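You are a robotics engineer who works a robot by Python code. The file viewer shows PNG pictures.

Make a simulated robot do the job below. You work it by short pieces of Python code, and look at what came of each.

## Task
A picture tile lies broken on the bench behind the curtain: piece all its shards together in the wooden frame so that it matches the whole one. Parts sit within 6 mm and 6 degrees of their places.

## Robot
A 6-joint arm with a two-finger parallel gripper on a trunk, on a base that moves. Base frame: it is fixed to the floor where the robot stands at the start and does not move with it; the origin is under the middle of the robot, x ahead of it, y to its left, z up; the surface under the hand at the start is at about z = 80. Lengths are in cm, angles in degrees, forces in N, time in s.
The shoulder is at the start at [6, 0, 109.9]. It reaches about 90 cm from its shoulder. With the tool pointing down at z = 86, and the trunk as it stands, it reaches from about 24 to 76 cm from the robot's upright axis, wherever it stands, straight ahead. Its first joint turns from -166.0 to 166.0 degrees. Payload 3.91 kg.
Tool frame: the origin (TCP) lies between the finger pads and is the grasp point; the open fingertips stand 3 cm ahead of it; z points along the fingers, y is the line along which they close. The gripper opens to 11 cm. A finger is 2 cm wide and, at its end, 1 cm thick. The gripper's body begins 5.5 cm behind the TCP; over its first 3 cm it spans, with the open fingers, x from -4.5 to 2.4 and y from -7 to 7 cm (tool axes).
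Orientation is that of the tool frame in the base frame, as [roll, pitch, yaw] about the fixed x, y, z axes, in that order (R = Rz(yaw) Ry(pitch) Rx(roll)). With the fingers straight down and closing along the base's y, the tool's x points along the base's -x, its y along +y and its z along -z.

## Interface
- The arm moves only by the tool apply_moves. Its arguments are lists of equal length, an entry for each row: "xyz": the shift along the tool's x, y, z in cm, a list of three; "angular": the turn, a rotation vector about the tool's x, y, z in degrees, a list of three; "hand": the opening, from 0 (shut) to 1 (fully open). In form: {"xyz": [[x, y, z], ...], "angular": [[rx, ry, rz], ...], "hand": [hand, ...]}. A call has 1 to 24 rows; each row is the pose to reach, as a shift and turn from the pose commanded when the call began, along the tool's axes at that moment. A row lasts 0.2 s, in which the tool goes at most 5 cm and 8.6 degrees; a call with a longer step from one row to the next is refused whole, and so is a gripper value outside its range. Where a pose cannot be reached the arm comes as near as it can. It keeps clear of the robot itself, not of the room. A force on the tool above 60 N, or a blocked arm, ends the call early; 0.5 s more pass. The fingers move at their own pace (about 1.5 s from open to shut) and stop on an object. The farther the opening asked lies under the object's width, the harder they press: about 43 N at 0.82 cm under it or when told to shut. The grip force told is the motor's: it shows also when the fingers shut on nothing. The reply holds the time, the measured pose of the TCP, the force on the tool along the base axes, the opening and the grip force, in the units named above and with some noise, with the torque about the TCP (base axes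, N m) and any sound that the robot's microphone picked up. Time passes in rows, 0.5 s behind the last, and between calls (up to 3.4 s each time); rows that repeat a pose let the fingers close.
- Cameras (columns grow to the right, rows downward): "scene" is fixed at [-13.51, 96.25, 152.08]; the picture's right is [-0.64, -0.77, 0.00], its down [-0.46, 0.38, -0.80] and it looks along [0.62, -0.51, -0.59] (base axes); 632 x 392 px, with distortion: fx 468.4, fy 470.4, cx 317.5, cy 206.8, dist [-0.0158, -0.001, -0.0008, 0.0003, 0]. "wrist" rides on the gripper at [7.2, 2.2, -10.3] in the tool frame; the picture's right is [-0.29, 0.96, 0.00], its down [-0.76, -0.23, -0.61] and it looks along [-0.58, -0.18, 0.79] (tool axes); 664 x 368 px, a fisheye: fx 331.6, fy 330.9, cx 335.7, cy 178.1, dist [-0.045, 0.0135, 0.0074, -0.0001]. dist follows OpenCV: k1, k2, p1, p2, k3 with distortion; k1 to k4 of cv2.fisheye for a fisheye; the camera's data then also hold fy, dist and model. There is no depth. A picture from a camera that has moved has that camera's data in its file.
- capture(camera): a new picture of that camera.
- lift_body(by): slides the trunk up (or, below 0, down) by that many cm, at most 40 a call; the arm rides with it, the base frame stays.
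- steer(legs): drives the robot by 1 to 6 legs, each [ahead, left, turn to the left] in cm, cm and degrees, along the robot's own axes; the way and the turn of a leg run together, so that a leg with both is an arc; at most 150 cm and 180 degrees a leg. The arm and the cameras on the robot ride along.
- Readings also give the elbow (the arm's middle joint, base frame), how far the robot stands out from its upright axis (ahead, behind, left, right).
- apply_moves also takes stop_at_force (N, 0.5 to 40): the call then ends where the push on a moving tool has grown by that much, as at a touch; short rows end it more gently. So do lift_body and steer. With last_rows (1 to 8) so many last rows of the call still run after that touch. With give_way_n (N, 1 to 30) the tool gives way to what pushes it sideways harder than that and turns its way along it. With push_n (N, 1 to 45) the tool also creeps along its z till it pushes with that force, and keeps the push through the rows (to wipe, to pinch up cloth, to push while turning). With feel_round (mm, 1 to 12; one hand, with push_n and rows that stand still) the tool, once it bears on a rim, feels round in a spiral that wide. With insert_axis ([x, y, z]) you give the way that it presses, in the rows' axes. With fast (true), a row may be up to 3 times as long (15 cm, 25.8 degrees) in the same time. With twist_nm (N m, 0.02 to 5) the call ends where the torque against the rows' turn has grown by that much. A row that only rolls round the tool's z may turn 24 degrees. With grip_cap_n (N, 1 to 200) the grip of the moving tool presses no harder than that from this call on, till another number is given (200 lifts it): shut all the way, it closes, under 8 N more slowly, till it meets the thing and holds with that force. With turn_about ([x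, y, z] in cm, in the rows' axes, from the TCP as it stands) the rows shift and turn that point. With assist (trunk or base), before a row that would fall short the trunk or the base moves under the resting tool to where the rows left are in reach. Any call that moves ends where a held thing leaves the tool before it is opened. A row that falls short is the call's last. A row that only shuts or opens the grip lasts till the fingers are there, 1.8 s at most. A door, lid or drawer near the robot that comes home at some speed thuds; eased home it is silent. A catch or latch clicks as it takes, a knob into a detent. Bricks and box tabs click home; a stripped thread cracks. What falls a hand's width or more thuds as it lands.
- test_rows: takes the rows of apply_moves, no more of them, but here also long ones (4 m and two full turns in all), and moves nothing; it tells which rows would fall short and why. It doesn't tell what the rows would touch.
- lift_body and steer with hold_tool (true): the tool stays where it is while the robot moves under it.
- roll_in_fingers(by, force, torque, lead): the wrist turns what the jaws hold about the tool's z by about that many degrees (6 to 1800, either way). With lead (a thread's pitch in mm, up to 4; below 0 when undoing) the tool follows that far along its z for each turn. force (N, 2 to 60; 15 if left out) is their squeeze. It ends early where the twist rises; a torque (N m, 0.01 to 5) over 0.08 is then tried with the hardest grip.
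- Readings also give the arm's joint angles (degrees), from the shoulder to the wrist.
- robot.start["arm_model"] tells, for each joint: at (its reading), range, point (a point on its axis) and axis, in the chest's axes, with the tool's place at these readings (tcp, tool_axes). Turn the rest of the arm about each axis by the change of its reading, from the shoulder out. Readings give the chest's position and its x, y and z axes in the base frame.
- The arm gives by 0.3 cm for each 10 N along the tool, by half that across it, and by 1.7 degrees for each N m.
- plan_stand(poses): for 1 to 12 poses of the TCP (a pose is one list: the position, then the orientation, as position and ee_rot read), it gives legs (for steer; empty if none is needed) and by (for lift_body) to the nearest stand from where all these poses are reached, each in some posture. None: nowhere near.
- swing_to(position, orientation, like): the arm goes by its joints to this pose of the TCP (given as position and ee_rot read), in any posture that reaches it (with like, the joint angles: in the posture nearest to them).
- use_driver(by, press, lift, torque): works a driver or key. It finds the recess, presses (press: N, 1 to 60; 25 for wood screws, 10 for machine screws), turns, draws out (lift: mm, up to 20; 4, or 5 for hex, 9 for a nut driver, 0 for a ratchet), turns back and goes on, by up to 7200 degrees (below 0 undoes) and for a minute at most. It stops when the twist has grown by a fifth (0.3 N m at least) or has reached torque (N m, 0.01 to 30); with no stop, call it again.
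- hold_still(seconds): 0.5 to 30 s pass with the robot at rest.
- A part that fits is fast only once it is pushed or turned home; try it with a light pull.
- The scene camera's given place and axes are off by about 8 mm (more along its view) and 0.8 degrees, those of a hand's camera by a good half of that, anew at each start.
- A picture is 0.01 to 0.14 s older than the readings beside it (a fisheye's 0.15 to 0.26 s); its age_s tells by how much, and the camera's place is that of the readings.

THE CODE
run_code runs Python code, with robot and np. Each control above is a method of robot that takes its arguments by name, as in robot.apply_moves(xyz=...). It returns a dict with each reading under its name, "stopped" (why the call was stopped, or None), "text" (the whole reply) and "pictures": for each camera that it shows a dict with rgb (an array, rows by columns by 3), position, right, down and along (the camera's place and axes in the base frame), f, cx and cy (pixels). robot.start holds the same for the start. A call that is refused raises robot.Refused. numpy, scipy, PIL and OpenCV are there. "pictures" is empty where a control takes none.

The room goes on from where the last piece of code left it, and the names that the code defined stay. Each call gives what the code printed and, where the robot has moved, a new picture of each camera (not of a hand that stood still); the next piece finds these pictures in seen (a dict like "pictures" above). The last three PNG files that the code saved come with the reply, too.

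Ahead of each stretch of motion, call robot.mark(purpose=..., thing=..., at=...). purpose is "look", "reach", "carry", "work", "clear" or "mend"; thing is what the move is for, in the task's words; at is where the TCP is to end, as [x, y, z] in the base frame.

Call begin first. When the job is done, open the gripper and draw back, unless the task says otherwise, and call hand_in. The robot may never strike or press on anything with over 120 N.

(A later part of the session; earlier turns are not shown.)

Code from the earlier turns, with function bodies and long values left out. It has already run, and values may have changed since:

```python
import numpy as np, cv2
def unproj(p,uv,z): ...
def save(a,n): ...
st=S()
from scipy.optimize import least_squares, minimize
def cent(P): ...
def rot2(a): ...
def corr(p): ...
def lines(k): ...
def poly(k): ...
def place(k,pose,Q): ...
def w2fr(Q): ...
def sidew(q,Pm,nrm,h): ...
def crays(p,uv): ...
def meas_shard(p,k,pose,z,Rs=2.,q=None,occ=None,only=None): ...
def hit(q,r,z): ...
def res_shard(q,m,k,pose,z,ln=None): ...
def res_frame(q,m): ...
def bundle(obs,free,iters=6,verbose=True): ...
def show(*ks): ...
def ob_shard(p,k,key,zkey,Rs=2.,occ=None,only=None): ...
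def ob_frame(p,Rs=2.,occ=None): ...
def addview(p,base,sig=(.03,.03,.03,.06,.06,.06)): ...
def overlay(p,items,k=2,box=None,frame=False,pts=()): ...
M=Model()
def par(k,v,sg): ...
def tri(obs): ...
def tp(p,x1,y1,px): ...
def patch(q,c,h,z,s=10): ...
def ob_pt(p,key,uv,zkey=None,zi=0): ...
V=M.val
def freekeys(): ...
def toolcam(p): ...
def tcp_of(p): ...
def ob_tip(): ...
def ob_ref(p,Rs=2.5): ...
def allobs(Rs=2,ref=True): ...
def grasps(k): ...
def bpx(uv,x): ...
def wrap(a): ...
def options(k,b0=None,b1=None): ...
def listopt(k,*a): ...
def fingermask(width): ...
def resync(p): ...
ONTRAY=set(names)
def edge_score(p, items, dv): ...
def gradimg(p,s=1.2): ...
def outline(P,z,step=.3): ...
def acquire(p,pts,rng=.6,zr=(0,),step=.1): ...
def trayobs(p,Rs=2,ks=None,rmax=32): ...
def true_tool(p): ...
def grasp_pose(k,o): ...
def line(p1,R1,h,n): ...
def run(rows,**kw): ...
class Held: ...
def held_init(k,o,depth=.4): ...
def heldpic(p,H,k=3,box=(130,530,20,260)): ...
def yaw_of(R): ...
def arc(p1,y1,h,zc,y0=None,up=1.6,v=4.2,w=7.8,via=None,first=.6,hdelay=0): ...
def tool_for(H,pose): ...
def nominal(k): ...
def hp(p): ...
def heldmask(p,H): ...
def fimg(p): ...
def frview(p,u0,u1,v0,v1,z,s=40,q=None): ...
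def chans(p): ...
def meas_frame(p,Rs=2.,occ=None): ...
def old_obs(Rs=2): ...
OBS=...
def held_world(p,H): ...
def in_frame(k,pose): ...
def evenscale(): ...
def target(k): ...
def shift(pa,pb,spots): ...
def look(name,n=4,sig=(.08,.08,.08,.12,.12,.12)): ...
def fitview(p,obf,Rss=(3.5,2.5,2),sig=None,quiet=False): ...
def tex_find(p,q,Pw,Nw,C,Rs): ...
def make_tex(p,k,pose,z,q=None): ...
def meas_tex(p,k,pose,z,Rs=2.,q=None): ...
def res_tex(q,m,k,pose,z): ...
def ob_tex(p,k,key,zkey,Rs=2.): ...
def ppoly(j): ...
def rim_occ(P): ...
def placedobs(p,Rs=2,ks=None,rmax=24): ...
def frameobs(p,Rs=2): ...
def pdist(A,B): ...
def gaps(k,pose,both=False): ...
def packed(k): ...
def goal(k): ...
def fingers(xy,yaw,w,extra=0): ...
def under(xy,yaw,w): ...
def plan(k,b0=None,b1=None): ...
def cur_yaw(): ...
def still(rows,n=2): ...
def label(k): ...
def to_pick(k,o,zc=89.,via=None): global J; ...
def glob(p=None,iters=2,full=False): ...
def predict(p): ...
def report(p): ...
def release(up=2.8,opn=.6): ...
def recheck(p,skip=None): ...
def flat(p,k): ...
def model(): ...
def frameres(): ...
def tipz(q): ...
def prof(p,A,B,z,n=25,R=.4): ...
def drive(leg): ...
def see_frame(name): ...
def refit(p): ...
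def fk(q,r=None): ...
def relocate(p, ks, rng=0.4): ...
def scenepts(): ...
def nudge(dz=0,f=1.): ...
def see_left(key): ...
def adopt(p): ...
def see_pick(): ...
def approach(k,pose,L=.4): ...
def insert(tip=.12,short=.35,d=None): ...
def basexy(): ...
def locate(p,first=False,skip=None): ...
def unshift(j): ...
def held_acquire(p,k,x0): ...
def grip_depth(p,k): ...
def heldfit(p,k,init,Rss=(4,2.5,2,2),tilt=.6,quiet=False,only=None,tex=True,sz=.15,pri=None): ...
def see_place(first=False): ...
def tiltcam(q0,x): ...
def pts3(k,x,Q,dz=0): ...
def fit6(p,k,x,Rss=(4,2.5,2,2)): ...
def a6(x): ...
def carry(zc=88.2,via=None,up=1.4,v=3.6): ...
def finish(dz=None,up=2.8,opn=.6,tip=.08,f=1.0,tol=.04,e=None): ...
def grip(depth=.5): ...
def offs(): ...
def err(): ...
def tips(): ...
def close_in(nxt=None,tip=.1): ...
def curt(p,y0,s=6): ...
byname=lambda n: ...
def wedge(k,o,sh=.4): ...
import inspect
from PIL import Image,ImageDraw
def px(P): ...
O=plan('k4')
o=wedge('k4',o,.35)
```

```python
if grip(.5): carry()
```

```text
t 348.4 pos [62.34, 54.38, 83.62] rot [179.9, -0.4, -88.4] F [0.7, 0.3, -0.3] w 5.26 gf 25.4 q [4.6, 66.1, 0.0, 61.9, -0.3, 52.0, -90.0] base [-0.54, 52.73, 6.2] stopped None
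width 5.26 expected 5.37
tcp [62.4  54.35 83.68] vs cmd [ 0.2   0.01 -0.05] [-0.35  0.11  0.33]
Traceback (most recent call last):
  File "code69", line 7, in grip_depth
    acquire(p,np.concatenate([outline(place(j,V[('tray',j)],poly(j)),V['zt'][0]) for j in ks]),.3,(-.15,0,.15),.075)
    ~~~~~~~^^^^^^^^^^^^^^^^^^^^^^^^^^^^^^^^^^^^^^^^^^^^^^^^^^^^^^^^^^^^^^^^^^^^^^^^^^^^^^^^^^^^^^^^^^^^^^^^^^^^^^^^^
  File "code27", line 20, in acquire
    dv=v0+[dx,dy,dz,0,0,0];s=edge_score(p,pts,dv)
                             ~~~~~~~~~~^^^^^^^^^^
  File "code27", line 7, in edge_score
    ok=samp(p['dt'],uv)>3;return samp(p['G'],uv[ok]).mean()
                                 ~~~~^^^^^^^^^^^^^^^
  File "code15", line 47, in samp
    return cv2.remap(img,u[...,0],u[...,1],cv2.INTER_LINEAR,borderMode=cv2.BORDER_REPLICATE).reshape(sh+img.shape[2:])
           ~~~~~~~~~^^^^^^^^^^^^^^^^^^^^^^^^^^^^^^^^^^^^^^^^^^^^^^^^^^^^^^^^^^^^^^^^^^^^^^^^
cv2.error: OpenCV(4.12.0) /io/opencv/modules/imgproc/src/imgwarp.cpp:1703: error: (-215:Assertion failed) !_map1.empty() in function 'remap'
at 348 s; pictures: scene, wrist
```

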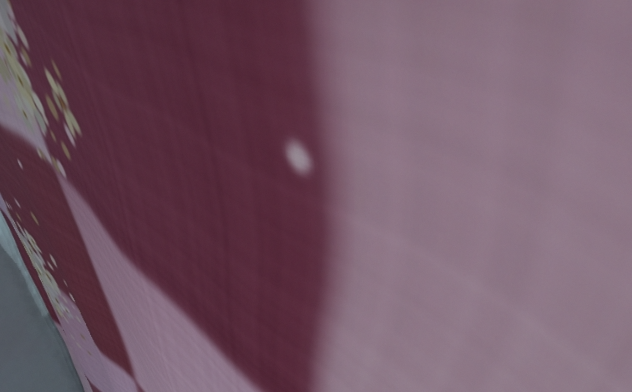

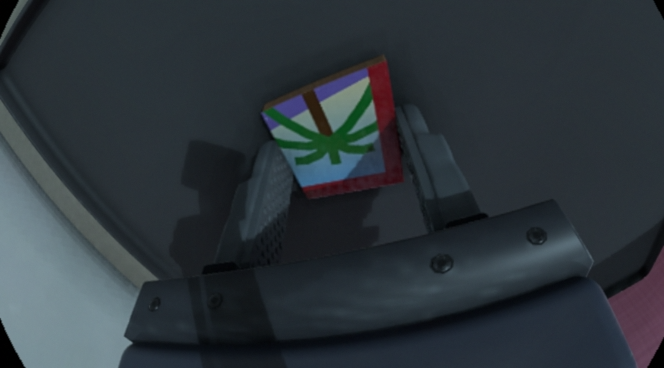

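```python
_gd=grip_depth
def grip_depth(p,k):
    try: return _gd(p,k)
    except Exception as e: print('no tray reference');return None
k=J.k;p=J.pg;x0=np.array(held_init(k,J.o,J.depth+.02));z=x0[3];tl=np.zeros(2);sz=.06
J.H=heldfit(p,k,held_acquire(p,k,x0),Rss=(4,2.5,2),pri=(z,tl,sz));J.Hg=J.H;J.pri=(J.H.x[3],J.H.x[4:].copy(),.03)
d=J.H.x-x0;print('from plan',d.round(2))
ok=J.H.x[3]+3>.3 and abs(d[2])<7 and np.abs(d[4:]).max()<2.5
if ok: carry()
else: save(heldpic(p,J.H),'a.png')
```

```text
held k4 [ -0.35  -0.01 -94.21  -2.47   0.07  -0.22] depth 0.53 mad 0.17 tex 107 0.10 {'T': (30, 0.4), 'L': (18, -0.1), 'f1': (60, 0.1), 'k1': (17, -0.1)}
from plan [ 0.06 -0.04 -0.29  0.01  0.07 -0.22]
t 352.7 pos [61.81, 14.82, 86.41] rot [-179.8, -0.2, -170.6] F [0.7, 0.0, -0.4] w 5.26 gf 25.3 q [40.2, 83.2, 0.0, 19.4, -0.2, 77.3, -43.6] base [-0.54, 52.73, 6.2] stopped None
tcp [61.84 14.83 86.33] vs cmd [0.24 0.05 0.03] [-0.2   0.14  0.15]
held k4 [ -0.35  -0.02 -94.35  -2.46   0.08  -0.52] depth 0.54 mad 0.35 tex 107 0.22 {'T': (46, 0.3), 'L': (33, -0.3), 'f1': (63, 0.1), 'k1': (20, 0.0)}
since the grip [-0.01 -0.01 -0.14  0.01  0.01 -0.31]
to goal [-0.609 -0.307 -0.133] tips over tops 1.22 bottom over floor 1.76 tilt [-0.07  0.18]
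gaps now {'T': [-0.52, -0.51], 'L': [-0.07, -0.05], 'f1': [0.71, 0.71], 'k1': [0.24, 0.27]} at goal {'T': [0.12, 0.12], 'L': [0.19, 0.19], 'f1': [0.04, 0.03], 'k1': [0.08, 0.1]}
resid {'frame': (89, 0.16), 'n4t': (48, 0.19), 'k2t': (36, 0.56), 'f3t': (86, 0.13), 'm4t': (91, 0.12), 'f5t': (37, 0.33), 'k5': (17, 0.43), 'k5t': (103, 0.53), 'n3t': (54, 0.18), 'k1t': (43, 0.25), 'f1': (53, 0.1), 'f1t': (33, 0.21)}
at 353 s; pictures: scene, wrist, a.png
```

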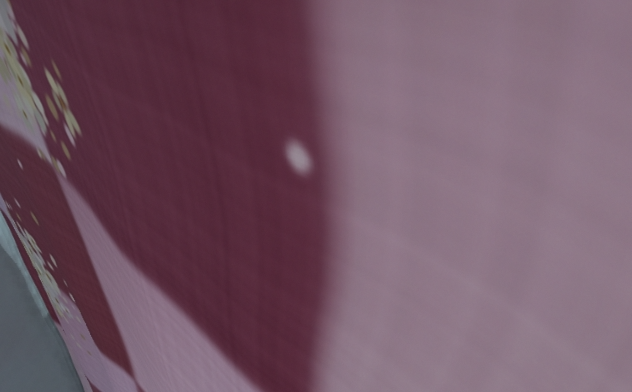

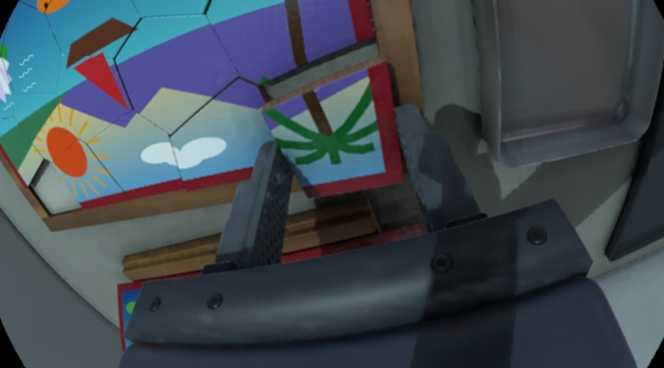

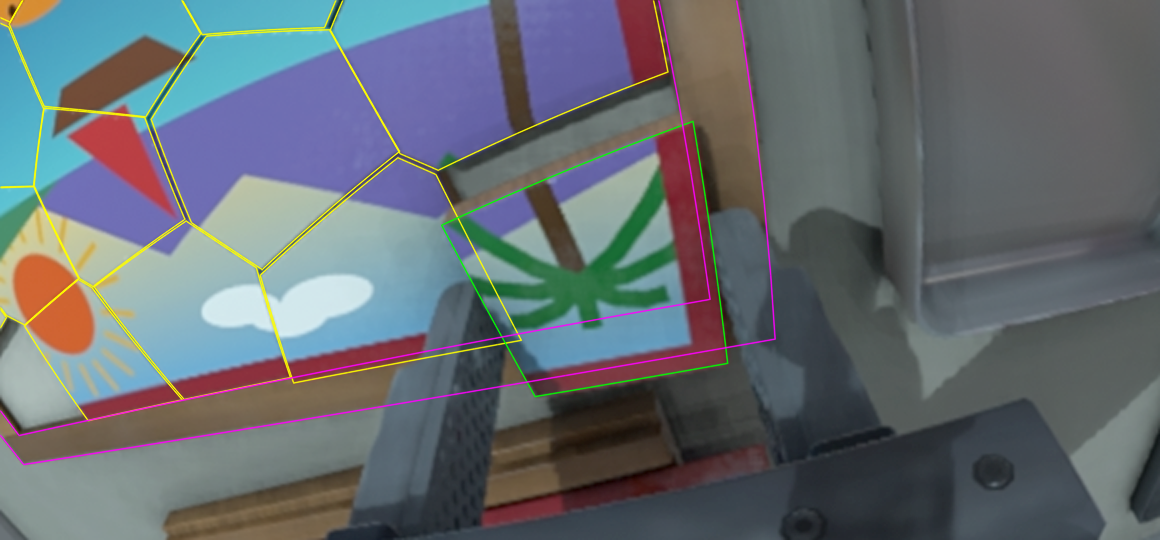

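```python
insert(tip=.15,short=.35,d=[.25,.25])
```

```text
approach [0.25 0.25] clear 0.35 under [['rim'], ['k1']] {'k1', 'rim'} z 85.15
t 354.2 pos [61.32, 14.62, 85.35] rot [-179.8, -0.2, -170.6] F [-0.5, 0.1, 0.2] w 5.26 gf 25.4 q [40.6, 83.3, 0.0, 21.0, -0.2, 75.5, -44.1] base [-0.54, 52.73, 6.2] stopped None
tcp [61.4  14.55 85.26] vs cmd [-0.06  0.    0.11] [-0.17  0.04  0.25]
shifted f5 [ 0.013 -0.034  0.034]
to goal [-0.055 -0.055 -0.179] tips over tops 0.16 bottom over floor 0.70 tilt [-0.07  0.17]
gaps now {'T': [0.05, 0.07], 'L': [0.13, 0.15], 'f1': [0.1, 0.11], 'k1': [0.12, 0.15]} at goal {'T': [0.12, 0.12], 'L': [0.19, 0.19], 'f1': [0.04, 0.03], 'k1': [0.08, 0.1]}
resid {'frame': (102, 0.19), 'n4t': (41, 0.14), 'k2t': (43, 0.4), 'f3t': (86, 0.12), 'm4t': (90, 0.12), 'f5t': (37, 0.11), 'k5': (16, 0.74), 'k5t': (103, 0.51), 'n3t': (54, 0.17), 'k1t': (39, 0.22), 'f1t': (47, 0.22)}
came out [-0.034 -0.032  0.01 ]
at 354 s; pictures: scene, wrist, a.png
```

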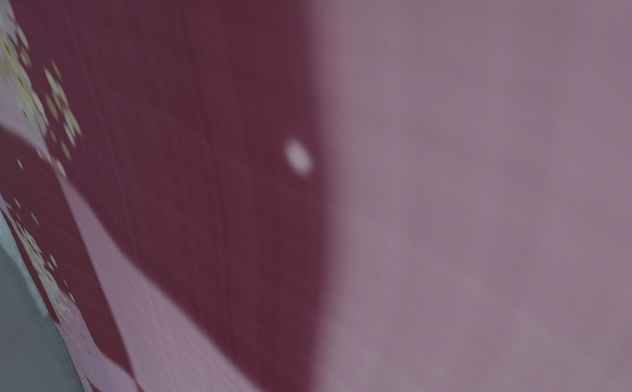

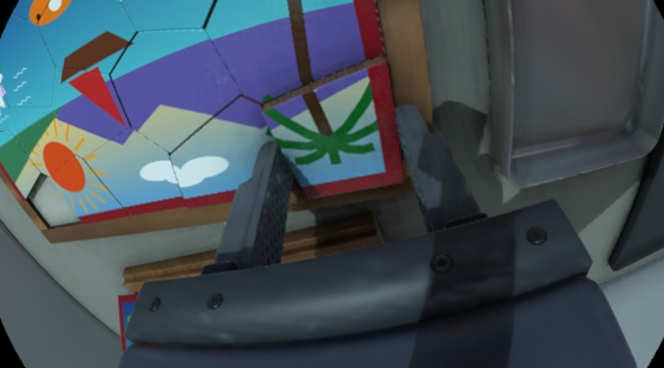

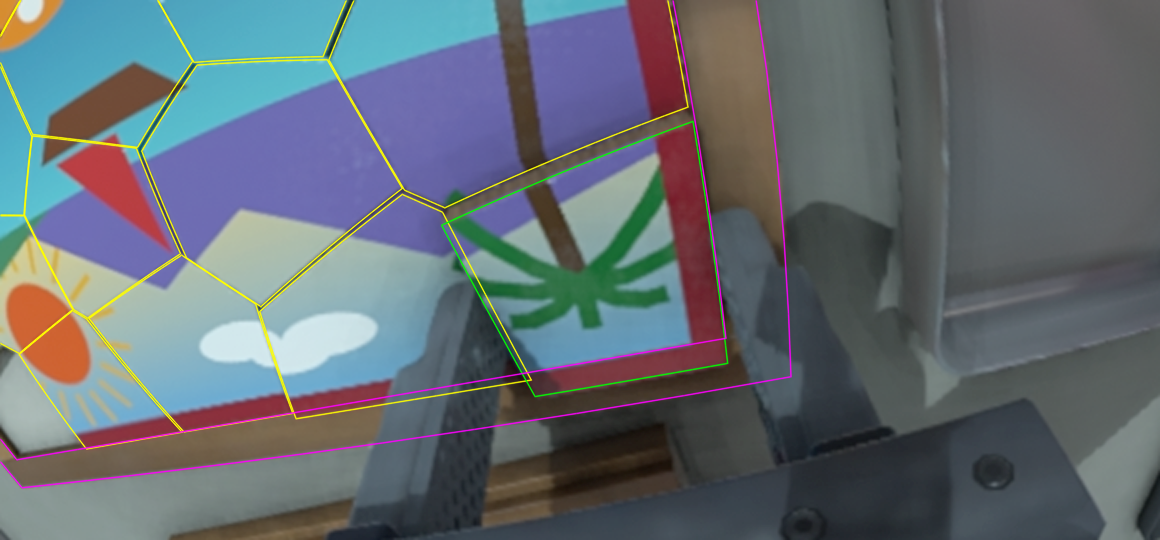

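```python
nudge(dz=-.1)
```

```text
nudge [-0.055 -0.055 -0.179]
t 355.0 pos [61.24, 14.45, 85.19] rot [-179.9, -0.1, -171.1] F [0.8, 0.4, -0.1] w 5.26 gf 25.0 q [40.7, 83.5, 0.0, 20.8, -0.2, 75.6, -43.7] base [-0.54, 52.73, 6.2] stopped None
tcp [61.3  14.46 85.17] vs cmd [-0.07 -0.    0.11] [-0.    0.06 -0.18]
to goal [0.013 0.019 0.344] tips over tops 0.07 bottom over floor 0.61 tilt [-0.05  0.23]
gaps now {'T': [0.15, 0.12], 'L': [0.23, 0.19], 'f1': [0.04, 0.0], 'k1': [0.08, 0.07]} at goal {'T': [0.12, 0.12], 'L': [0.19, 0.19], 'f1': [0.04, 0.03], 'k1': [0.08, 0.1]}
resid {'frame': (103, 0.18), 'n4t': (41, 0.12), 'k2t': (46, 0.29), 'f3t': (86, 0.1), 'm4t': (90, 0.1), 'n5t': (6, 0.31), 'f5t': (37, 0.13), 'k5': (15, 0.31), 'k5t': (103, 0.49), 'n3t': (54, 0.18), 'k1t': (38, 0.17), 'f1t': (51, 0.35)}
came out [-0.013 -0.023  0.01 ]
at 355 s; pictures: scene, wrist, a.png
```

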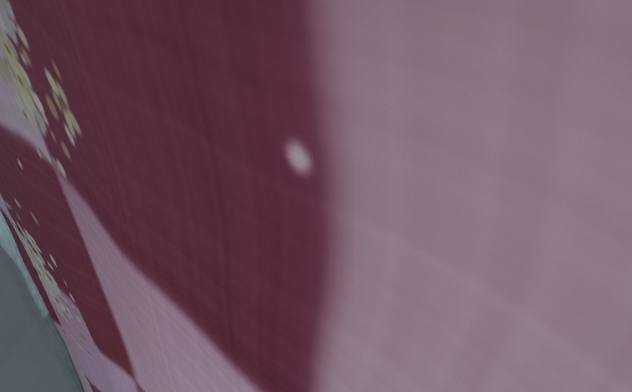

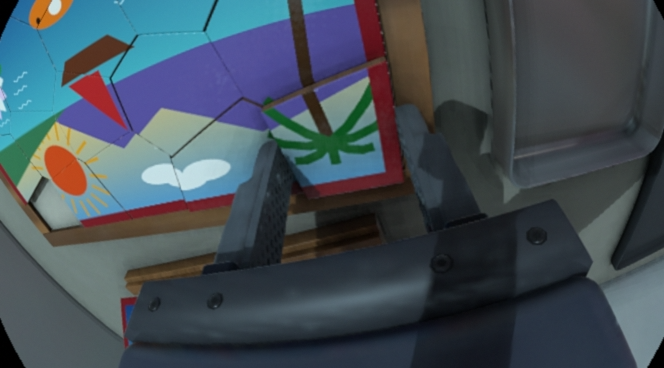

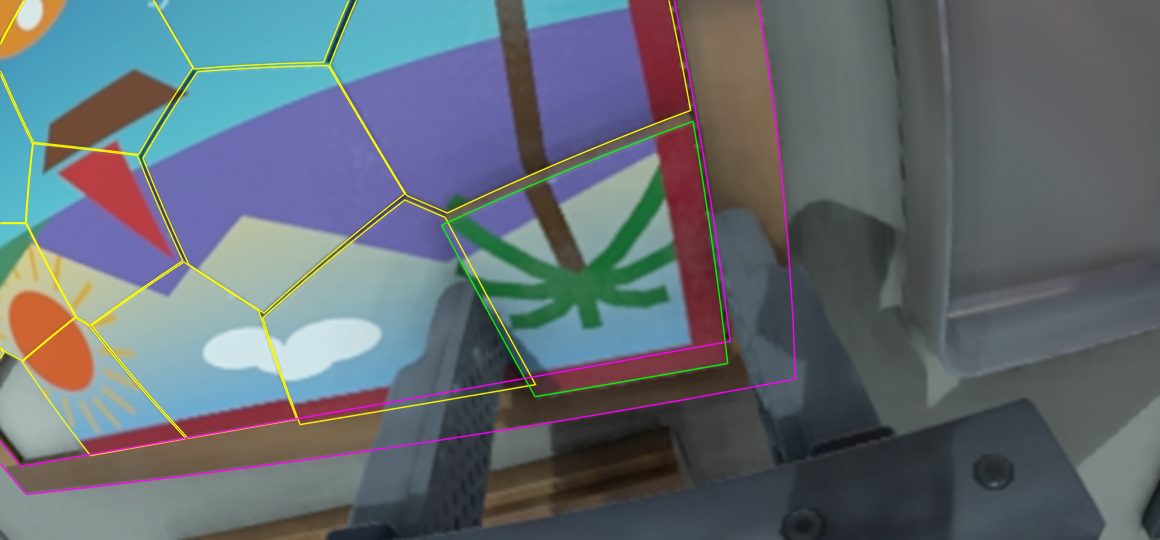

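```python
finish(e=[0,0,0],dz=0)
b1=basexy()-24*np.array([-np.sin(np.radians(6.2)),np.cos(np.radians(6.2))]);print(b1)
O=plan('f2',basexy(),b1);print(gaps('f2',goal('f2')))
```

```text
last step [0. 0. 0.] dz 0.00 {'k1', 'rim'}
t 356.8 pos [61.35, 14.43, 87.99] rot [-179.9, -0.2, -171.1] F [0.3, -0.4, 0.2] w 5.86 gf 0.2 q [40.7, 80.9, 0.0, 21.3, -0.2, 77.8, -43.6] base [-0.54, 52.73, 6.2] stopped None
tcp [61.36 14.45 87.97] vs cmd [0.   0.01 0.1 ] [-0.04  0.12 -0.08]
shifted f1 [-0.062 -0.023 -0.09 ]
from release [-0.021  0.016 -0.053] gaps {'T': [0.17, 0.14], 'L': [0.21, 0.17], 'f1': [0.1, 0.06], 'k1': [0.1, 0.09]} off place [-0.03 -0.1  -0.4 ]
flat? k4 height -0.07 lean [0.2 0.3] n 112 mad 0.11
resid {'frame': (103, 0.15), 'n4t': (50, 0.16), 'k2t': (38, 0.21), 'f3t': (86, 0.1), 'm4t': (90, 0.1), 'f5t': (37, 0.13), 'k5': (15, 0.56), 'k5t': (103, 0.47), 'n3t': (54, 0.17), 'k1t': (45, 0.16), 'f1t': (38, 0.19), 'k4t': (110, 0.13)}
[ 8.25925954 29.19512686]
0 R cost 0.17 w 6.6 off 0.0 al 1 yaw -80 -> -175 q6 97 -> 140 r 66.9 67.8 turn 89+95 clear 9.0 [['rim'], ['k5']]
1 R cost 0.17 w 6.6 off 0.0 al 1 yaw 100 -> 5 q6 -83 -> -40 r 66.9 67.8 turn 91+95 clear 9.0 [['k5'], ['rim']]
2 k5 cost 0.18 w 6.6 off 0.0 al 1 yaw 99 -> 4 q6 -82 -> -39 r 66.9 67.8 turn 90+95 clear 9.0 [['k5'], ['n1', 'rim']]
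3 k5 cost 0.18 w 6.6 off 0.0 al 1 yaw -81 -> -176 q6 98 -> 141 r 66.9 67.8 turn 90+95 clear 9.0 [['n1', 'rim'], ['k5']]
4 n1 cost 1.87 w 5.3 off -1.9 al 0 yaw -152 -> 113 q6 169 -> -147 r 64.8 66.3 turn 161+265 clear 9.0 [['n1'], ['k5', 'rim']]
5 n1 cost 1.87 w 5.3 off -1.9 al 0 yaw 28 -> -67 q6 -11 -> 33 r 64.8 66.3 turn 19+95 clear 9.0 [['k5', 'rim'], ['n1']]
6 T cost 2.02 w 5.3 off 2.0 al 0 yaw 10 -> -85 q6 7 -> 51 r 64.6 66.0 turn 1+95 clear 9.0 [['k5', 'rim'], ['m4', 'n1']]
7 T cost 2.02 w 5.3 off 2.0 al 0 yaw 190 -> 95 q6 -173 -> -129 r 64.6 66.0 turn 181+95 clear 9.0 [['m4', 'n1'], ['k5', 'rim']]
approach (array([ 0.34641016, -0.2       ]), np.float64(0.23882949740848858))
{'R': array([0.15820541, 0.1610042 ]), 'T': array([0.16115797, 0.16654087]), 'k5': array([0.05496607, 0.0342001 ]), 'm4': array([0.11296967, 0.11020345]), 'n1': array([0.0348077 , 0.03444412])}
at 357 s; pictures: scene, wrist, a.png, b.png
```

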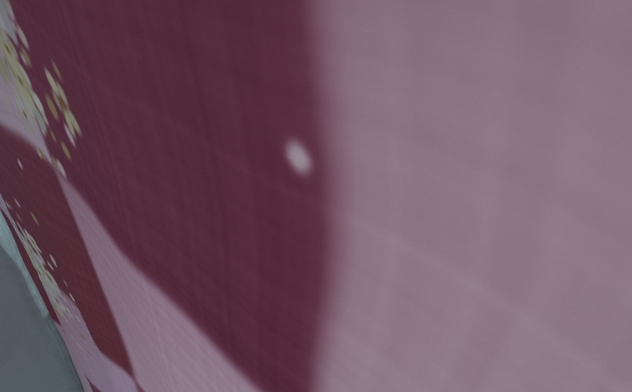

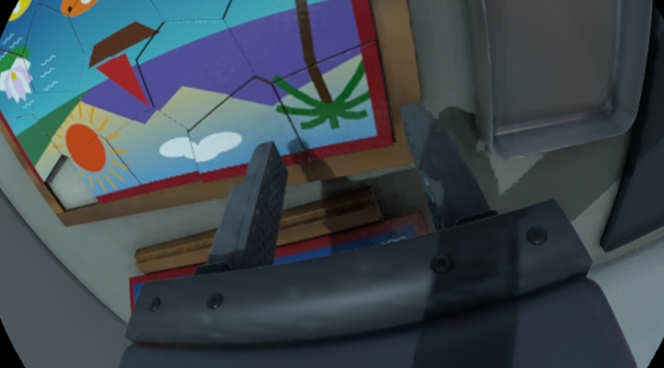

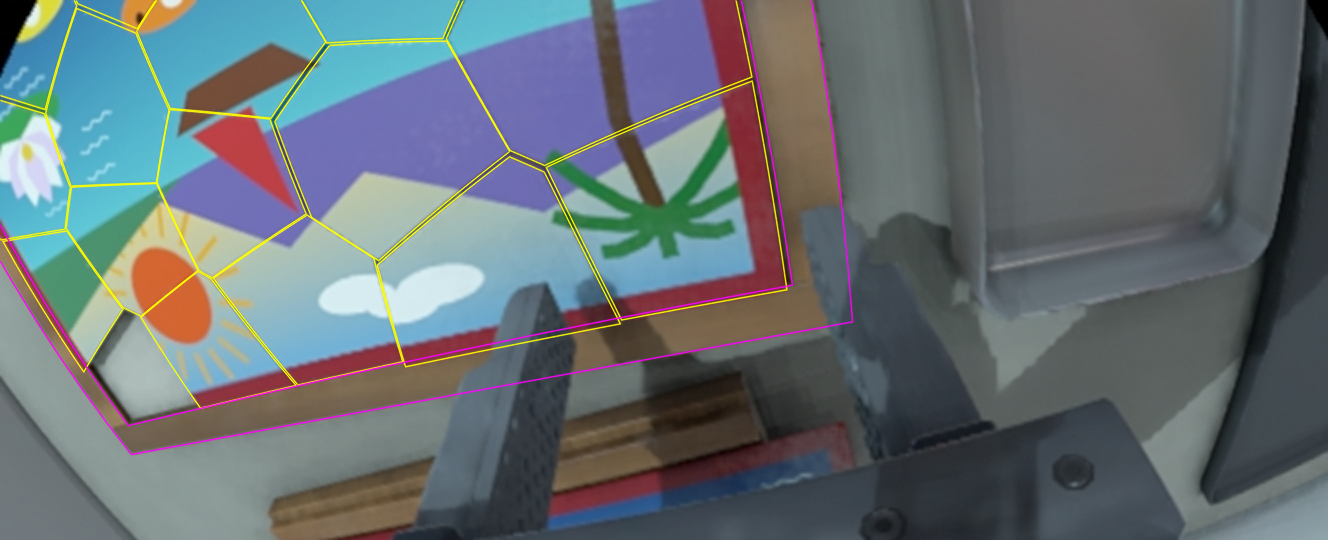

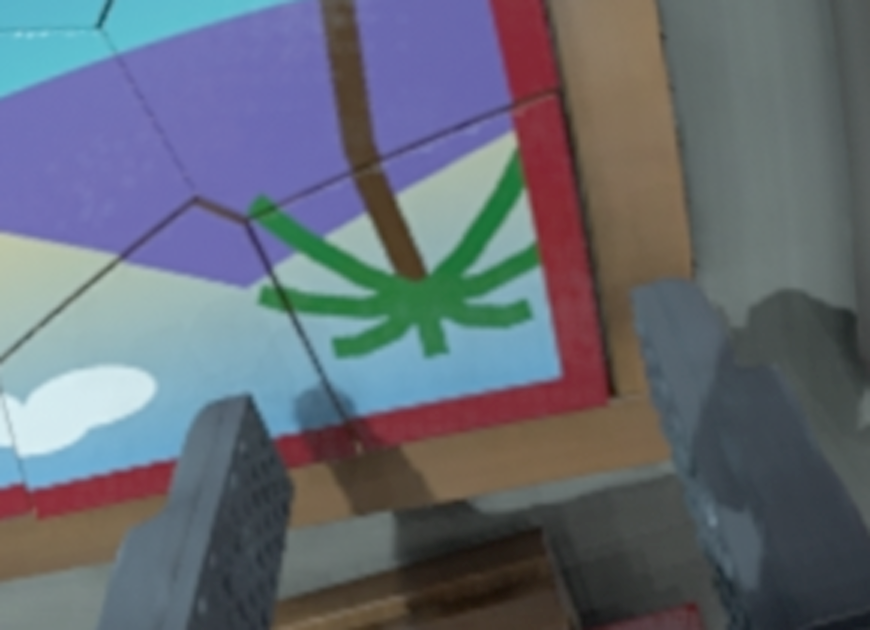

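```python
o=O[6];P=poly('f2');N,D=lines('f2');n=N[o['e']];t=np.array([-n[1],n[0]]);print(np.c_[(P-o['pt'])@t,(P-o['pt'])@n].round(2).tolist(),'com',((cent(P)-o['pt'])@t).round(2))
to_pick('f2',o,zc=88.5)
```

```text
[[-5.55, -0.73], [-5.55, 2.67], [1.01, 2.67], [1.06, -2.06], [0.3, -2.67]] com -2.02
t 361.5 pos [67.4, 72.13, 86.36] rot [179.9, 0.1, -170.5] F [0.6, 0.2, 0.0] w 6.43 gf 0.0 q [-11.0, 75.1, 0.0, 36.7, 0.1, 68.1, 7.5] base [-0.54, 52.73, 6.2] stopped None
tcp [67.41 72.12 86.33] vs cmd [-0.02  0.06  0.13] [ 0.08 -0.06 -0.25]
shard moved in model [ 0.001 -0.    -0.019] edgels 74 view [-0.17  0.13 -0.01  0.11  0.11  0.08] resid {'f2': 0.1}
to go [ 0.22 -0.09] 0.04 z 86.23
at 362 s; pictures: scene, wrist, a.png
```

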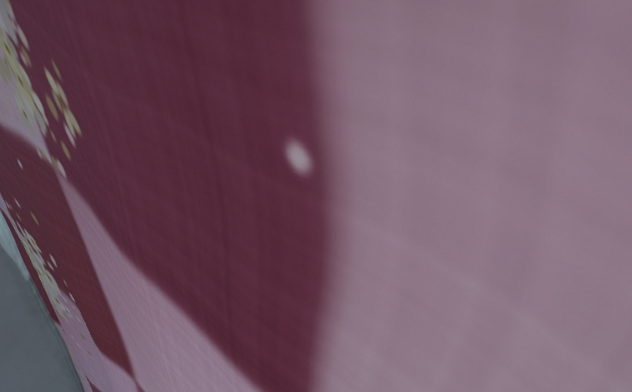

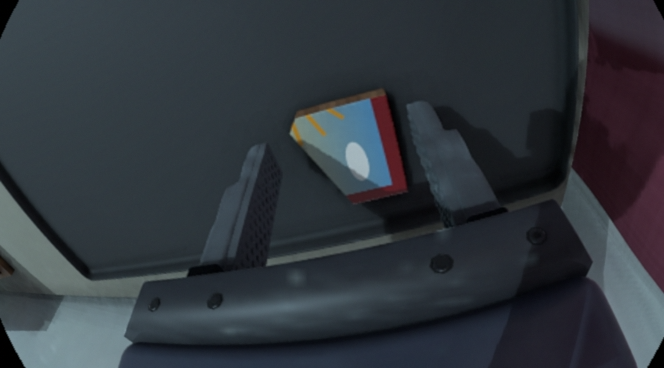

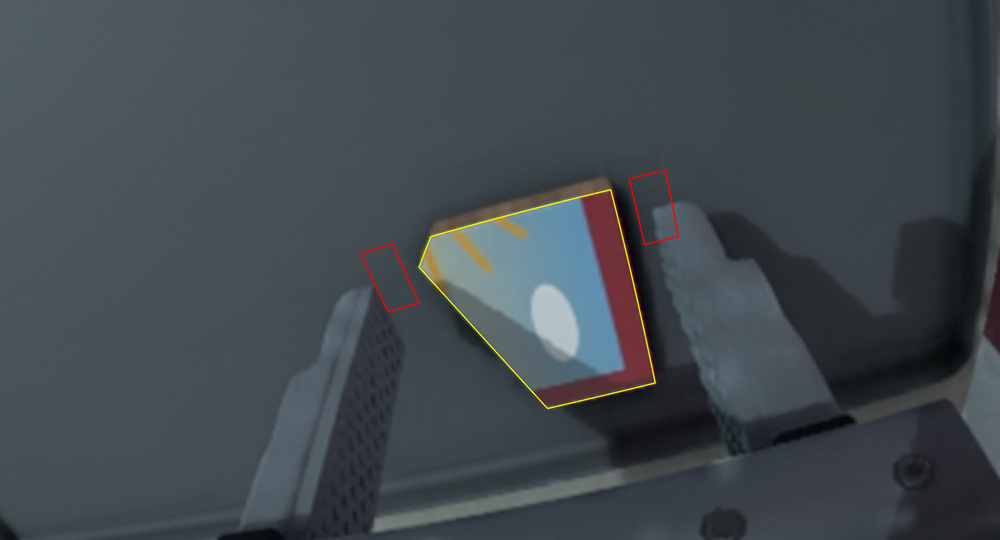

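```python
if grip(.54):
    k=J.k;o=J.o;g=goal(k);d=np.array([.27,-.2]);xy,y=tool_for(J.H,g);y=o['y1']+wrap(y-o['y1']);ONTRAY.discard(k)
    hd=np.radians(st.last['robot x, y, heading'][2]);pre=xy+d+25*np.array([-np.sin(hd),np.cos(hd)]);print(pre,np.linalg.norm(pre-basexy()))
    robot.mark(purpose='carry',thing=label(k),at=[*xy.round(1).tolist(),85.1])
    r=run(still(arc([*pre,88.0],y,0,88.2,y0=cur_yaw(),via=[-2,0],up=1.4,v=3.6)))
    p=look('f2mid');H=heldfit(p,k,J.H.x,Rss=(5,3.5,2.5,2),pri=J.pri);print('since grip',(H.x-J.Hg.x).round(2));save(heldpic(p,H),'a.png')
```

```text
t 363.5 pos [67.47, 71.9, 83.85] rot [180.0, -0.1, -170.0] F [0.2, -1.1, -0.2] w 5.25 gf 26.3 q [-10.9, 77.8, 0.0, 35.6, 0.0, 66.7, 6.9] base [-0.54, 52.73, 6.2] stopped None
width 5.25 expected 5.35
tcp [67.51 71.87 83.84] vs cmd [ 0.08 -0.18  0.15] [-0.11  0.13  0.33]
held f2 [ 2.18  0.35  1.27 -2.44  0.   -0.18] depth 0.56 mad 0.13 tex 66 0.12 {'R': (28, 0.1), 'k5': (49, 0.0), 'm4': (1, -0.2), 'n1': (37, 0.0)}
from plan [ 0.19  0.    1.27  0.05  0.   -0.18]
[60.7789352  17.72772099] 65.55295622211668
t 365.5 pos [64.0, 56.29, 88.24] rot [179.6, 0.2, 162.1] F [-0.1, -0.1, -0.1] w 1.58 gf 0.1 q [3.1, 63.1, 0.0, 58.4, 0.5, 58.0, 20.7] base [-0.54, 52.75, 6.2] stopped stopped in row 8: the held thing left the tool; the commanded pose is now the measured one
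!! stopped in row 8: the held thing left the tool; the commanded pose is now the measured one
tcp [64.   56.23 88.25] vs cmd [ 0.12  0.04 -0.  ] [-0.06  0.01  0.04]
Traceback (most recent call last):
  File "code154", line 7, in <module>
    p=look('f2mid');H=heldfit(p,k,J.H.x,Rss=(5,3.5,2.5,2),pri=J.pri);print('since grip',(H.x-J.Hg.x).round(2));save(heldpic(p,H),'a.png')
                      ~~~~~~~^^^^^^^^^^^^^^^^^^^^^^^^^^^^^^^^^^^^^^^
  File "code69", line 24, in heldfit
    s=least_squares(fn,x);x=s.x
  File "code69", line 22, in fn
    q=cam(x);r=np.r_[res_shard(q,m,k,x[:3],x[3],ln),res_tex(q,mt,k,x[:3],x[3]) if mt else []]
                     ~~~~~~~~~^^^^^^^^^^^^^^^^^^^^^
TypeError: 'NoneType' object is not subscriptable
at 366 s; pictures: scene, wrist
```

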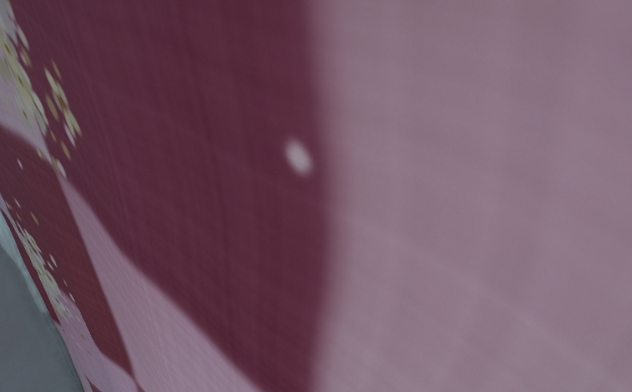

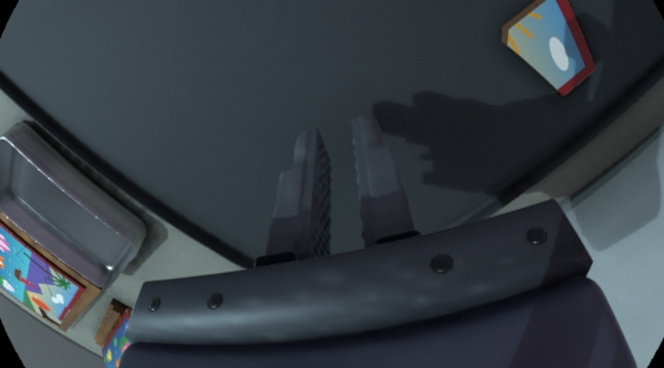

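```python
print(st.last['text'])
ONTRAY.add('f2');print('was',V[('tray','f2')])
q=corr(p)
uv=np.array([[509,30],[556,-8],[594,68],[566,96],[508,45]],float)
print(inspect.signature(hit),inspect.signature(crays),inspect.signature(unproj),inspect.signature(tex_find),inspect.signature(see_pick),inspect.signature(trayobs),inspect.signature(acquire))
im=Image.fromarray(p['rgb'][0:130,470:640].astype(np.uint8)).resize((1020,780),Image.BICUBIC);im.save('a.png')
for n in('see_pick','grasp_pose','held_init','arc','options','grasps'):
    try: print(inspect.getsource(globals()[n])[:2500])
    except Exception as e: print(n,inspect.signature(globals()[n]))
```

```text
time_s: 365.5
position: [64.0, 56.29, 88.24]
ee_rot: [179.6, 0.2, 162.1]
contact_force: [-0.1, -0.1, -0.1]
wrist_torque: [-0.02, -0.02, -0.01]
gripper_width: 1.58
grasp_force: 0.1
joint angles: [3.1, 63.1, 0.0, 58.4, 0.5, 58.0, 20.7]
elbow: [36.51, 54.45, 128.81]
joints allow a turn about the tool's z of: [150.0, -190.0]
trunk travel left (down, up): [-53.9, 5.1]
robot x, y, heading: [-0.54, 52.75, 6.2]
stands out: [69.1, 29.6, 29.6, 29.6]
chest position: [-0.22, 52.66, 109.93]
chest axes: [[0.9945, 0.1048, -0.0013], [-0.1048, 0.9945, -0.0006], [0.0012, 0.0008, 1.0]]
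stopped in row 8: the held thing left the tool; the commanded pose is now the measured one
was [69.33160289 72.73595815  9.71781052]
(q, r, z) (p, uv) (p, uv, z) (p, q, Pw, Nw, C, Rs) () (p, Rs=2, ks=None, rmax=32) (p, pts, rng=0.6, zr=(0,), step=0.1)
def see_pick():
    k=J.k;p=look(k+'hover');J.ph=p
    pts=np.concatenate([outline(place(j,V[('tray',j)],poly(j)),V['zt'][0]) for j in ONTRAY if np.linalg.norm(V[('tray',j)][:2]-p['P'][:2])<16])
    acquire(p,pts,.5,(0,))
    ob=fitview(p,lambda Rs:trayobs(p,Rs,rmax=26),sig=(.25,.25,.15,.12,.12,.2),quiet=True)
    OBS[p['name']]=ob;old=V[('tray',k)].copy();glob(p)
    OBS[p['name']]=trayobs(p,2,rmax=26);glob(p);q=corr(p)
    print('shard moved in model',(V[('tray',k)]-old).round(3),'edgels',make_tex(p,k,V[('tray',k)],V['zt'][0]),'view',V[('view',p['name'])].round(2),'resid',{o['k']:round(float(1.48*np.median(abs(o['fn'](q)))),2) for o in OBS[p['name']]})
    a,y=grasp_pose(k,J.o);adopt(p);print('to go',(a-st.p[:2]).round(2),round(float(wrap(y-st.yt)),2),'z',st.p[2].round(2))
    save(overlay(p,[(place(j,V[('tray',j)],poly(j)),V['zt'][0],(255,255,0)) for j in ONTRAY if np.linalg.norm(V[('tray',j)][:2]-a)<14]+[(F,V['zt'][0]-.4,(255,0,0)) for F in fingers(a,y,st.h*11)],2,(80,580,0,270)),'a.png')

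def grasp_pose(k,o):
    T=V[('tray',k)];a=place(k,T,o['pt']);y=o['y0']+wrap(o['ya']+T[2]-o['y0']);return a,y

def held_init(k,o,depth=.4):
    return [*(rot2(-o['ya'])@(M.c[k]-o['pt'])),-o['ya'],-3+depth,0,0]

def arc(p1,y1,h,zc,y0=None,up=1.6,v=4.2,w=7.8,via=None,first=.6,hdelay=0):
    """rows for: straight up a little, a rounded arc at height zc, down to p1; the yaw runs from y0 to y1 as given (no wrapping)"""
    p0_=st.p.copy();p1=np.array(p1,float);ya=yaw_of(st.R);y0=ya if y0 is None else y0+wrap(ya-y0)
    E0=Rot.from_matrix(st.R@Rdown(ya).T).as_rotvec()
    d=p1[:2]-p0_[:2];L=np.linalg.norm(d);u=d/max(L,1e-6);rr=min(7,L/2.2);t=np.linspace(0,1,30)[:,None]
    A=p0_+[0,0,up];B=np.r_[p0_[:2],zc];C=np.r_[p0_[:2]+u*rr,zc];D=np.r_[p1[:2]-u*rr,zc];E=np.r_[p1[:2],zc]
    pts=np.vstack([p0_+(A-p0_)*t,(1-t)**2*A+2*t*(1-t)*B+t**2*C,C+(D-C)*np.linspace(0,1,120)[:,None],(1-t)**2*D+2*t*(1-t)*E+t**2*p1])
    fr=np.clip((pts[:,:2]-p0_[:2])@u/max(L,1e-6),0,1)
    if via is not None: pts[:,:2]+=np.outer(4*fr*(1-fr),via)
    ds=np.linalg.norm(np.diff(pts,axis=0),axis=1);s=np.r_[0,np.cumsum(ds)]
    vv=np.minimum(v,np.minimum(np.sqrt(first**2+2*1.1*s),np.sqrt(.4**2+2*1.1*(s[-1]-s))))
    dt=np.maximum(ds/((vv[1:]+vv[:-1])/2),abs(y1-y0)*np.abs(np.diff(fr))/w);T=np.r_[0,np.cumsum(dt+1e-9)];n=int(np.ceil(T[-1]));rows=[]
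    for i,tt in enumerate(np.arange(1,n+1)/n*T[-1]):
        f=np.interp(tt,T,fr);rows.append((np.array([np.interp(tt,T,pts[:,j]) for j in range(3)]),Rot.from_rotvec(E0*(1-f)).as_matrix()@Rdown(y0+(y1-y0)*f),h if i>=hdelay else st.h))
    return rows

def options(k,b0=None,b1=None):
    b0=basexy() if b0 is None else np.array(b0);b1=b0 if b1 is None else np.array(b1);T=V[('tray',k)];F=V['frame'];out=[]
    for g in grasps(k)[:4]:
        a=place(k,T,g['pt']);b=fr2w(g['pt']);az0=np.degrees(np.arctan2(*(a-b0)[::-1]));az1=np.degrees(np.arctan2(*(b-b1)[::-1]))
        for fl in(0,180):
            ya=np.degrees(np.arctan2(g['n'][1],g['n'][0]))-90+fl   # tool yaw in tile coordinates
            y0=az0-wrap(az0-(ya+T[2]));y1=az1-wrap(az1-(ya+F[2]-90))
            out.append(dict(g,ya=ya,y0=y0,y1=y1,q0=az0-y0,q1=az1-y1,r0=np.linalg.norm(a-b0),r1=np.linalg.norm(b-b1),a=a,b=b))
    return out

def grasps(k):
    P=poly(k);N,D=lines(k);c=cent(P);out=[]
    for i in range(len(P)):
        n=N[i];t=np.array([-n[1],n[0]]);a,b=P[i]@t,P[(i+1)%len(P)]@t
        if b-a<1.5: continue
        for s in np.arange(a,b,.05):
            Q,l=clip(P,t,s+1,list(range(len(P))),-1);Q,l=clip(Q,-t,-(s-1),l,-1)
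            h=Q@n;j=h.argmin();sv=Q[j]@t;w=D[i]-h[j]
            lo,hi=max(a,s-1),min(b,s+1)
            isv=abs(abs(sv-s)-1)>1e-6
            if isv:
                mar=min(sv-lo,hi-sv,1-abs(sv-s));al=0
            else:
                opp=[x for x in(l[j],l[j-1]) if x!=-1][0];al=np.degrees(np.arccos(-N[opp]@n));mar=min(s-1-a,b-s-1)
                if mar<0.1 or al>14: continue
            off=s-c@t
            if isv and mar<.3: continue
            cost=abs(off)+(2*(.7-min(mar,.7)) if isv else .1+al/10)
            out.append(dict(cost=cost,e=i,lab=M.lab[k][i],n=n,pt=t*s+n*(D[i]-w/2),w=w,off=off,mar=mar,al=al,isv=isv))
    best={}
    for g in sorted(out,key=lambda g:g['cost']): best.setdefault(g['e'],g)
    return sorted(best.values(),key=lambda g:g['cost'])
at 366 s; pictures: a.png
```

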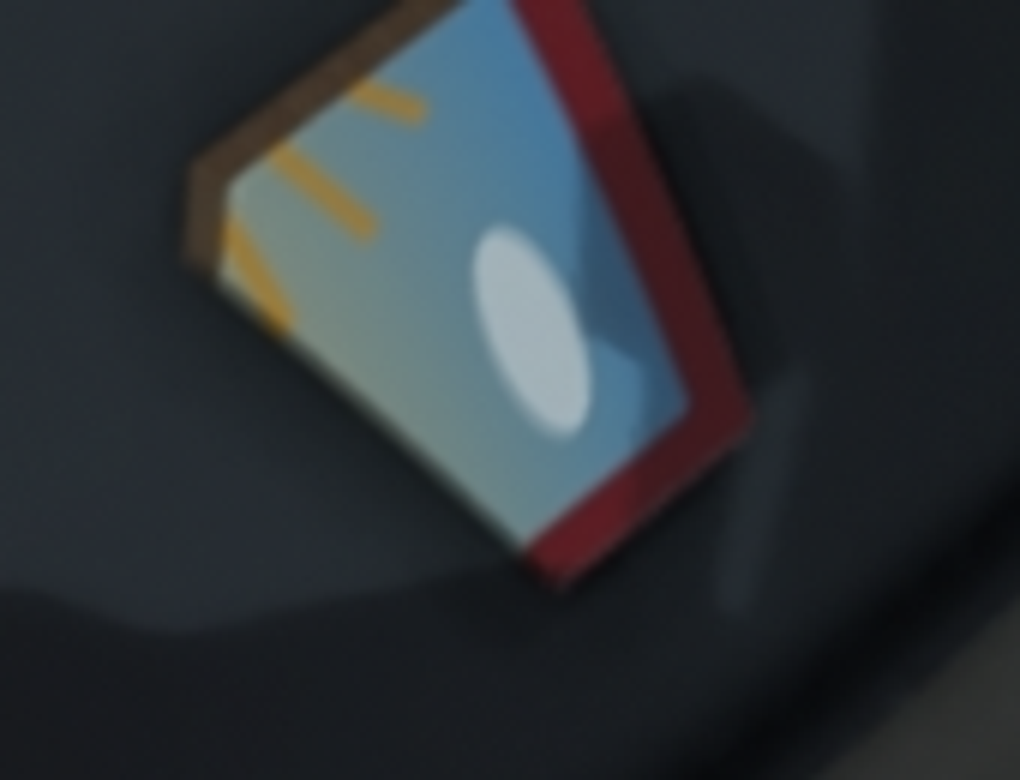

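```python
q=corr(p)
uv=np.array([[558,590],[755,420],[230,187],[220,275]],float)/6+[470,0]-.5
Wd=hit(q,crays(p,uv),V['zt'][0]);print(Wd.round(2))
P=poly('f2')[[0,1,3,4]]
s=least_squares(lambda x:(place('f2',x,P)-Wd[:,:2]).ravel(),[69,68,5.]);print(s.x,s.fun.round(2))
newpose=s.x
save(overlay(p,[(place('f2',newpose,poly('f2')),V['zt'][0],(255,255,0))],2,(330,664,0,200)),'a.png')
save(heldpic(J.pg,J.Hg),'b.png')
```

```text
[[71.43 69.3 ]
 [70.76 72.74]
 [65.18 66.91]
 [65.96 66.44]]
[67.71030818 69.80289008 10.07618117] [-0.03  0.06  0.05 -0.02 -0.05 -0.02  0.03 -0.02]
at 366 s; pictures: a.png, b.png
```

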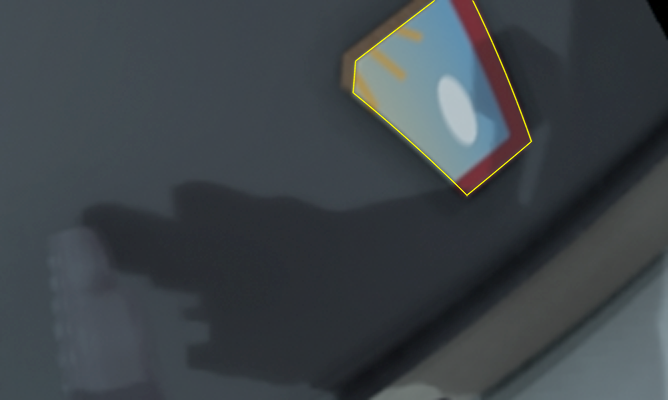

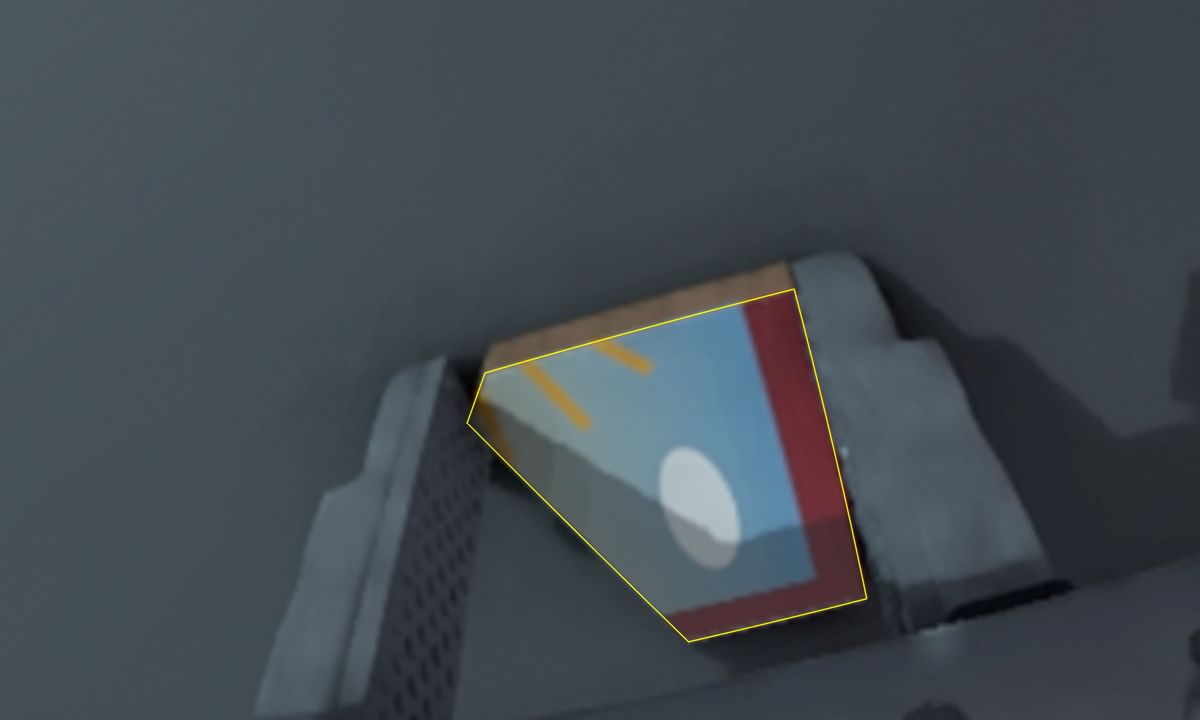

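```python
OBS_bak={n:list(ob) for n,ob in OBS.items()}
for n in list(OBS):
    OBS[n]=[o for o in OBS[n] if ('tray','f2') not in o['keys']]
    if not OBS[n]: del OBS[n]
par(('tray','f2'),newpose,np.array([1,1,10.]))
OBS[p['name']]=trayobs(p,3);print(len(OBS[p['name']]));glob(p);OBS[p['name']]=trayobs(p,2);glob(p);print(V[('tray','f2')].round(2),V[('view',p['name'])].round(2))
print('cmd',st.p,'measured',p['P'],st.h);adopt(p)
b1=basexy()-25*np.array([-np.sin(np.radians(6.2)),np.cos(np.radians(6.2))])
O=plan('f2',basexy(),b1)
o=[x for x in O if M.lab['f2'][x['e']]=='R' and abs(x['y0']+80)<4][0];o=wedge('f2',o,.2)
P=poly('f2');n=rot2(o['ya']+90)@np.array([1,0.]);t=np.array([-n[1],n[0]]);print(np.c_[(P-o['pt'])@t,(P-o['pt'])@n].round(2).tolist(),'com',((cent(P)-o['pt'])@t).round(2),o['y0'],o['y1'])
```

```text
1
[67.76 69.86 10.04] [-0.01  0.06  0.03 -0.03 -0.04  0.07]
cmd [63.87964261 56.18885487 88.24957604] measured [63.99759227 56.17494833 88.25542382] 0
0 R cost 0.17 w 6.6 off 0.0 al 1 yaw -80 -> -175 q6 95 -> 141 r 64.5 67.2 turn 62+95 clear 9.0 [['rim'], ['k5']]
1 R cost 0.17 w 6.6 off 0.0 al 1 yaw 100 -> 5 q6 -85 -> -39 r 64.5 67.2 turn 118+95 clear 9.0 [['k5'], ['rim']]
2 k5 cost 0.18 w 6.6 off 0.0 al 1 yaw 99 -> 4 q6 -84 -> -39 r 64.5 67.2 turn 117+95 clear 9.0 [['k5'], ['n1', 'rim']]
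3 k5 cost 0.18 w 6.6 off 0.0 al 1 yaw -81 -> -176 q6 96 -> 141 r 64.5 67.2 turn 63+95 clear 9.0 [['n1', 'rim'], ['k5']]
4 n1 cost 1.87 w 5.3 off -1.9 al 0 yaw -152 -> 113 q6 167 -> -146 r 62.3 65.7 turn 134+265 clear 9.0 [['n1'], ['k5', 'rim']]
5 n1 cost 1.87 w 5.3 off -1.9 al 0 yaw 28 -> -67 q6 -13 -> 34 r 62.3 65.7 turn 46+95 clear 9.0 [['k5', 'rim'], ['n1']]
6 T cost 2.02 w 5.3 off 2.0 al 0 yaw 10 -> -85 q6 5 -> 52 r 62.2 65.5 turn 28+95 clear 9.0 [['k5', 'rim'], ['m4', 'n1']]
7 T cost 2.02 w 5.3 off 2.0 al 0 yaw 190 -> 95 q6 -175 -> -128 r 62.2 65.5 turn 208+95 clear 9.0 [['m4', 'n1'], ['k5', 'rim']]
approach (array([ 0.34641016, -0.2       ]), np.float64(0.23882949740848858))
w 6.59 turn -0.3 r 64.5 85.7 clear 9.0 spans [[-1.3, 2.1], [2.0, -2.7]] com -0.2
[[-1.33, 3.3], [2.08, 3.28], [2.04, -3.28], [-2.69, -3.3], [-3.3, -2.54]] com -0.21 -80.26038552615897 -175.2070620268731
at 366 s; pictures: none, as the robot has not moved
```

```python
J.k='f2';J.o=o;a,y=grasp_pose('f2',o)
robot.mark(purpose='mend',thing=label('f2'),at=[*a.round(1).tolist(),83.7])
r=run(still(arc([*a,86.2],y,(o['w']+1.1)/11,88.2,y0=cur_yaw(),up=0.0)));see_pick()
```

```text
t 368.4 pos [67.96, 70.19, 86.3] rot [-179.9, 0.0, 99.8] F [-0.1, 0.4, 0.0] w 7.69 gf 0.0 q [-9.4, 75.1, 0.0, 36.8, 0.0, 68.1, 95.6] base [-0.54, 52.73, 6.2] stopped None
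tcp [67.96 70.19 86.3 ] vs cmd [-0.02  0.03  0.1 ] [0.01 0.09 0.03]
shard moved in model [-0.001 -0.     0.102] edgels 90 view [-0.06  0.01  0.07 -0.02  0.05 -0.  ] resid {'f2': 0.08}
to go [0.11 0.09] -0.02 z 86.34
at 368 s; pictures: scene, wrist, a.png
```

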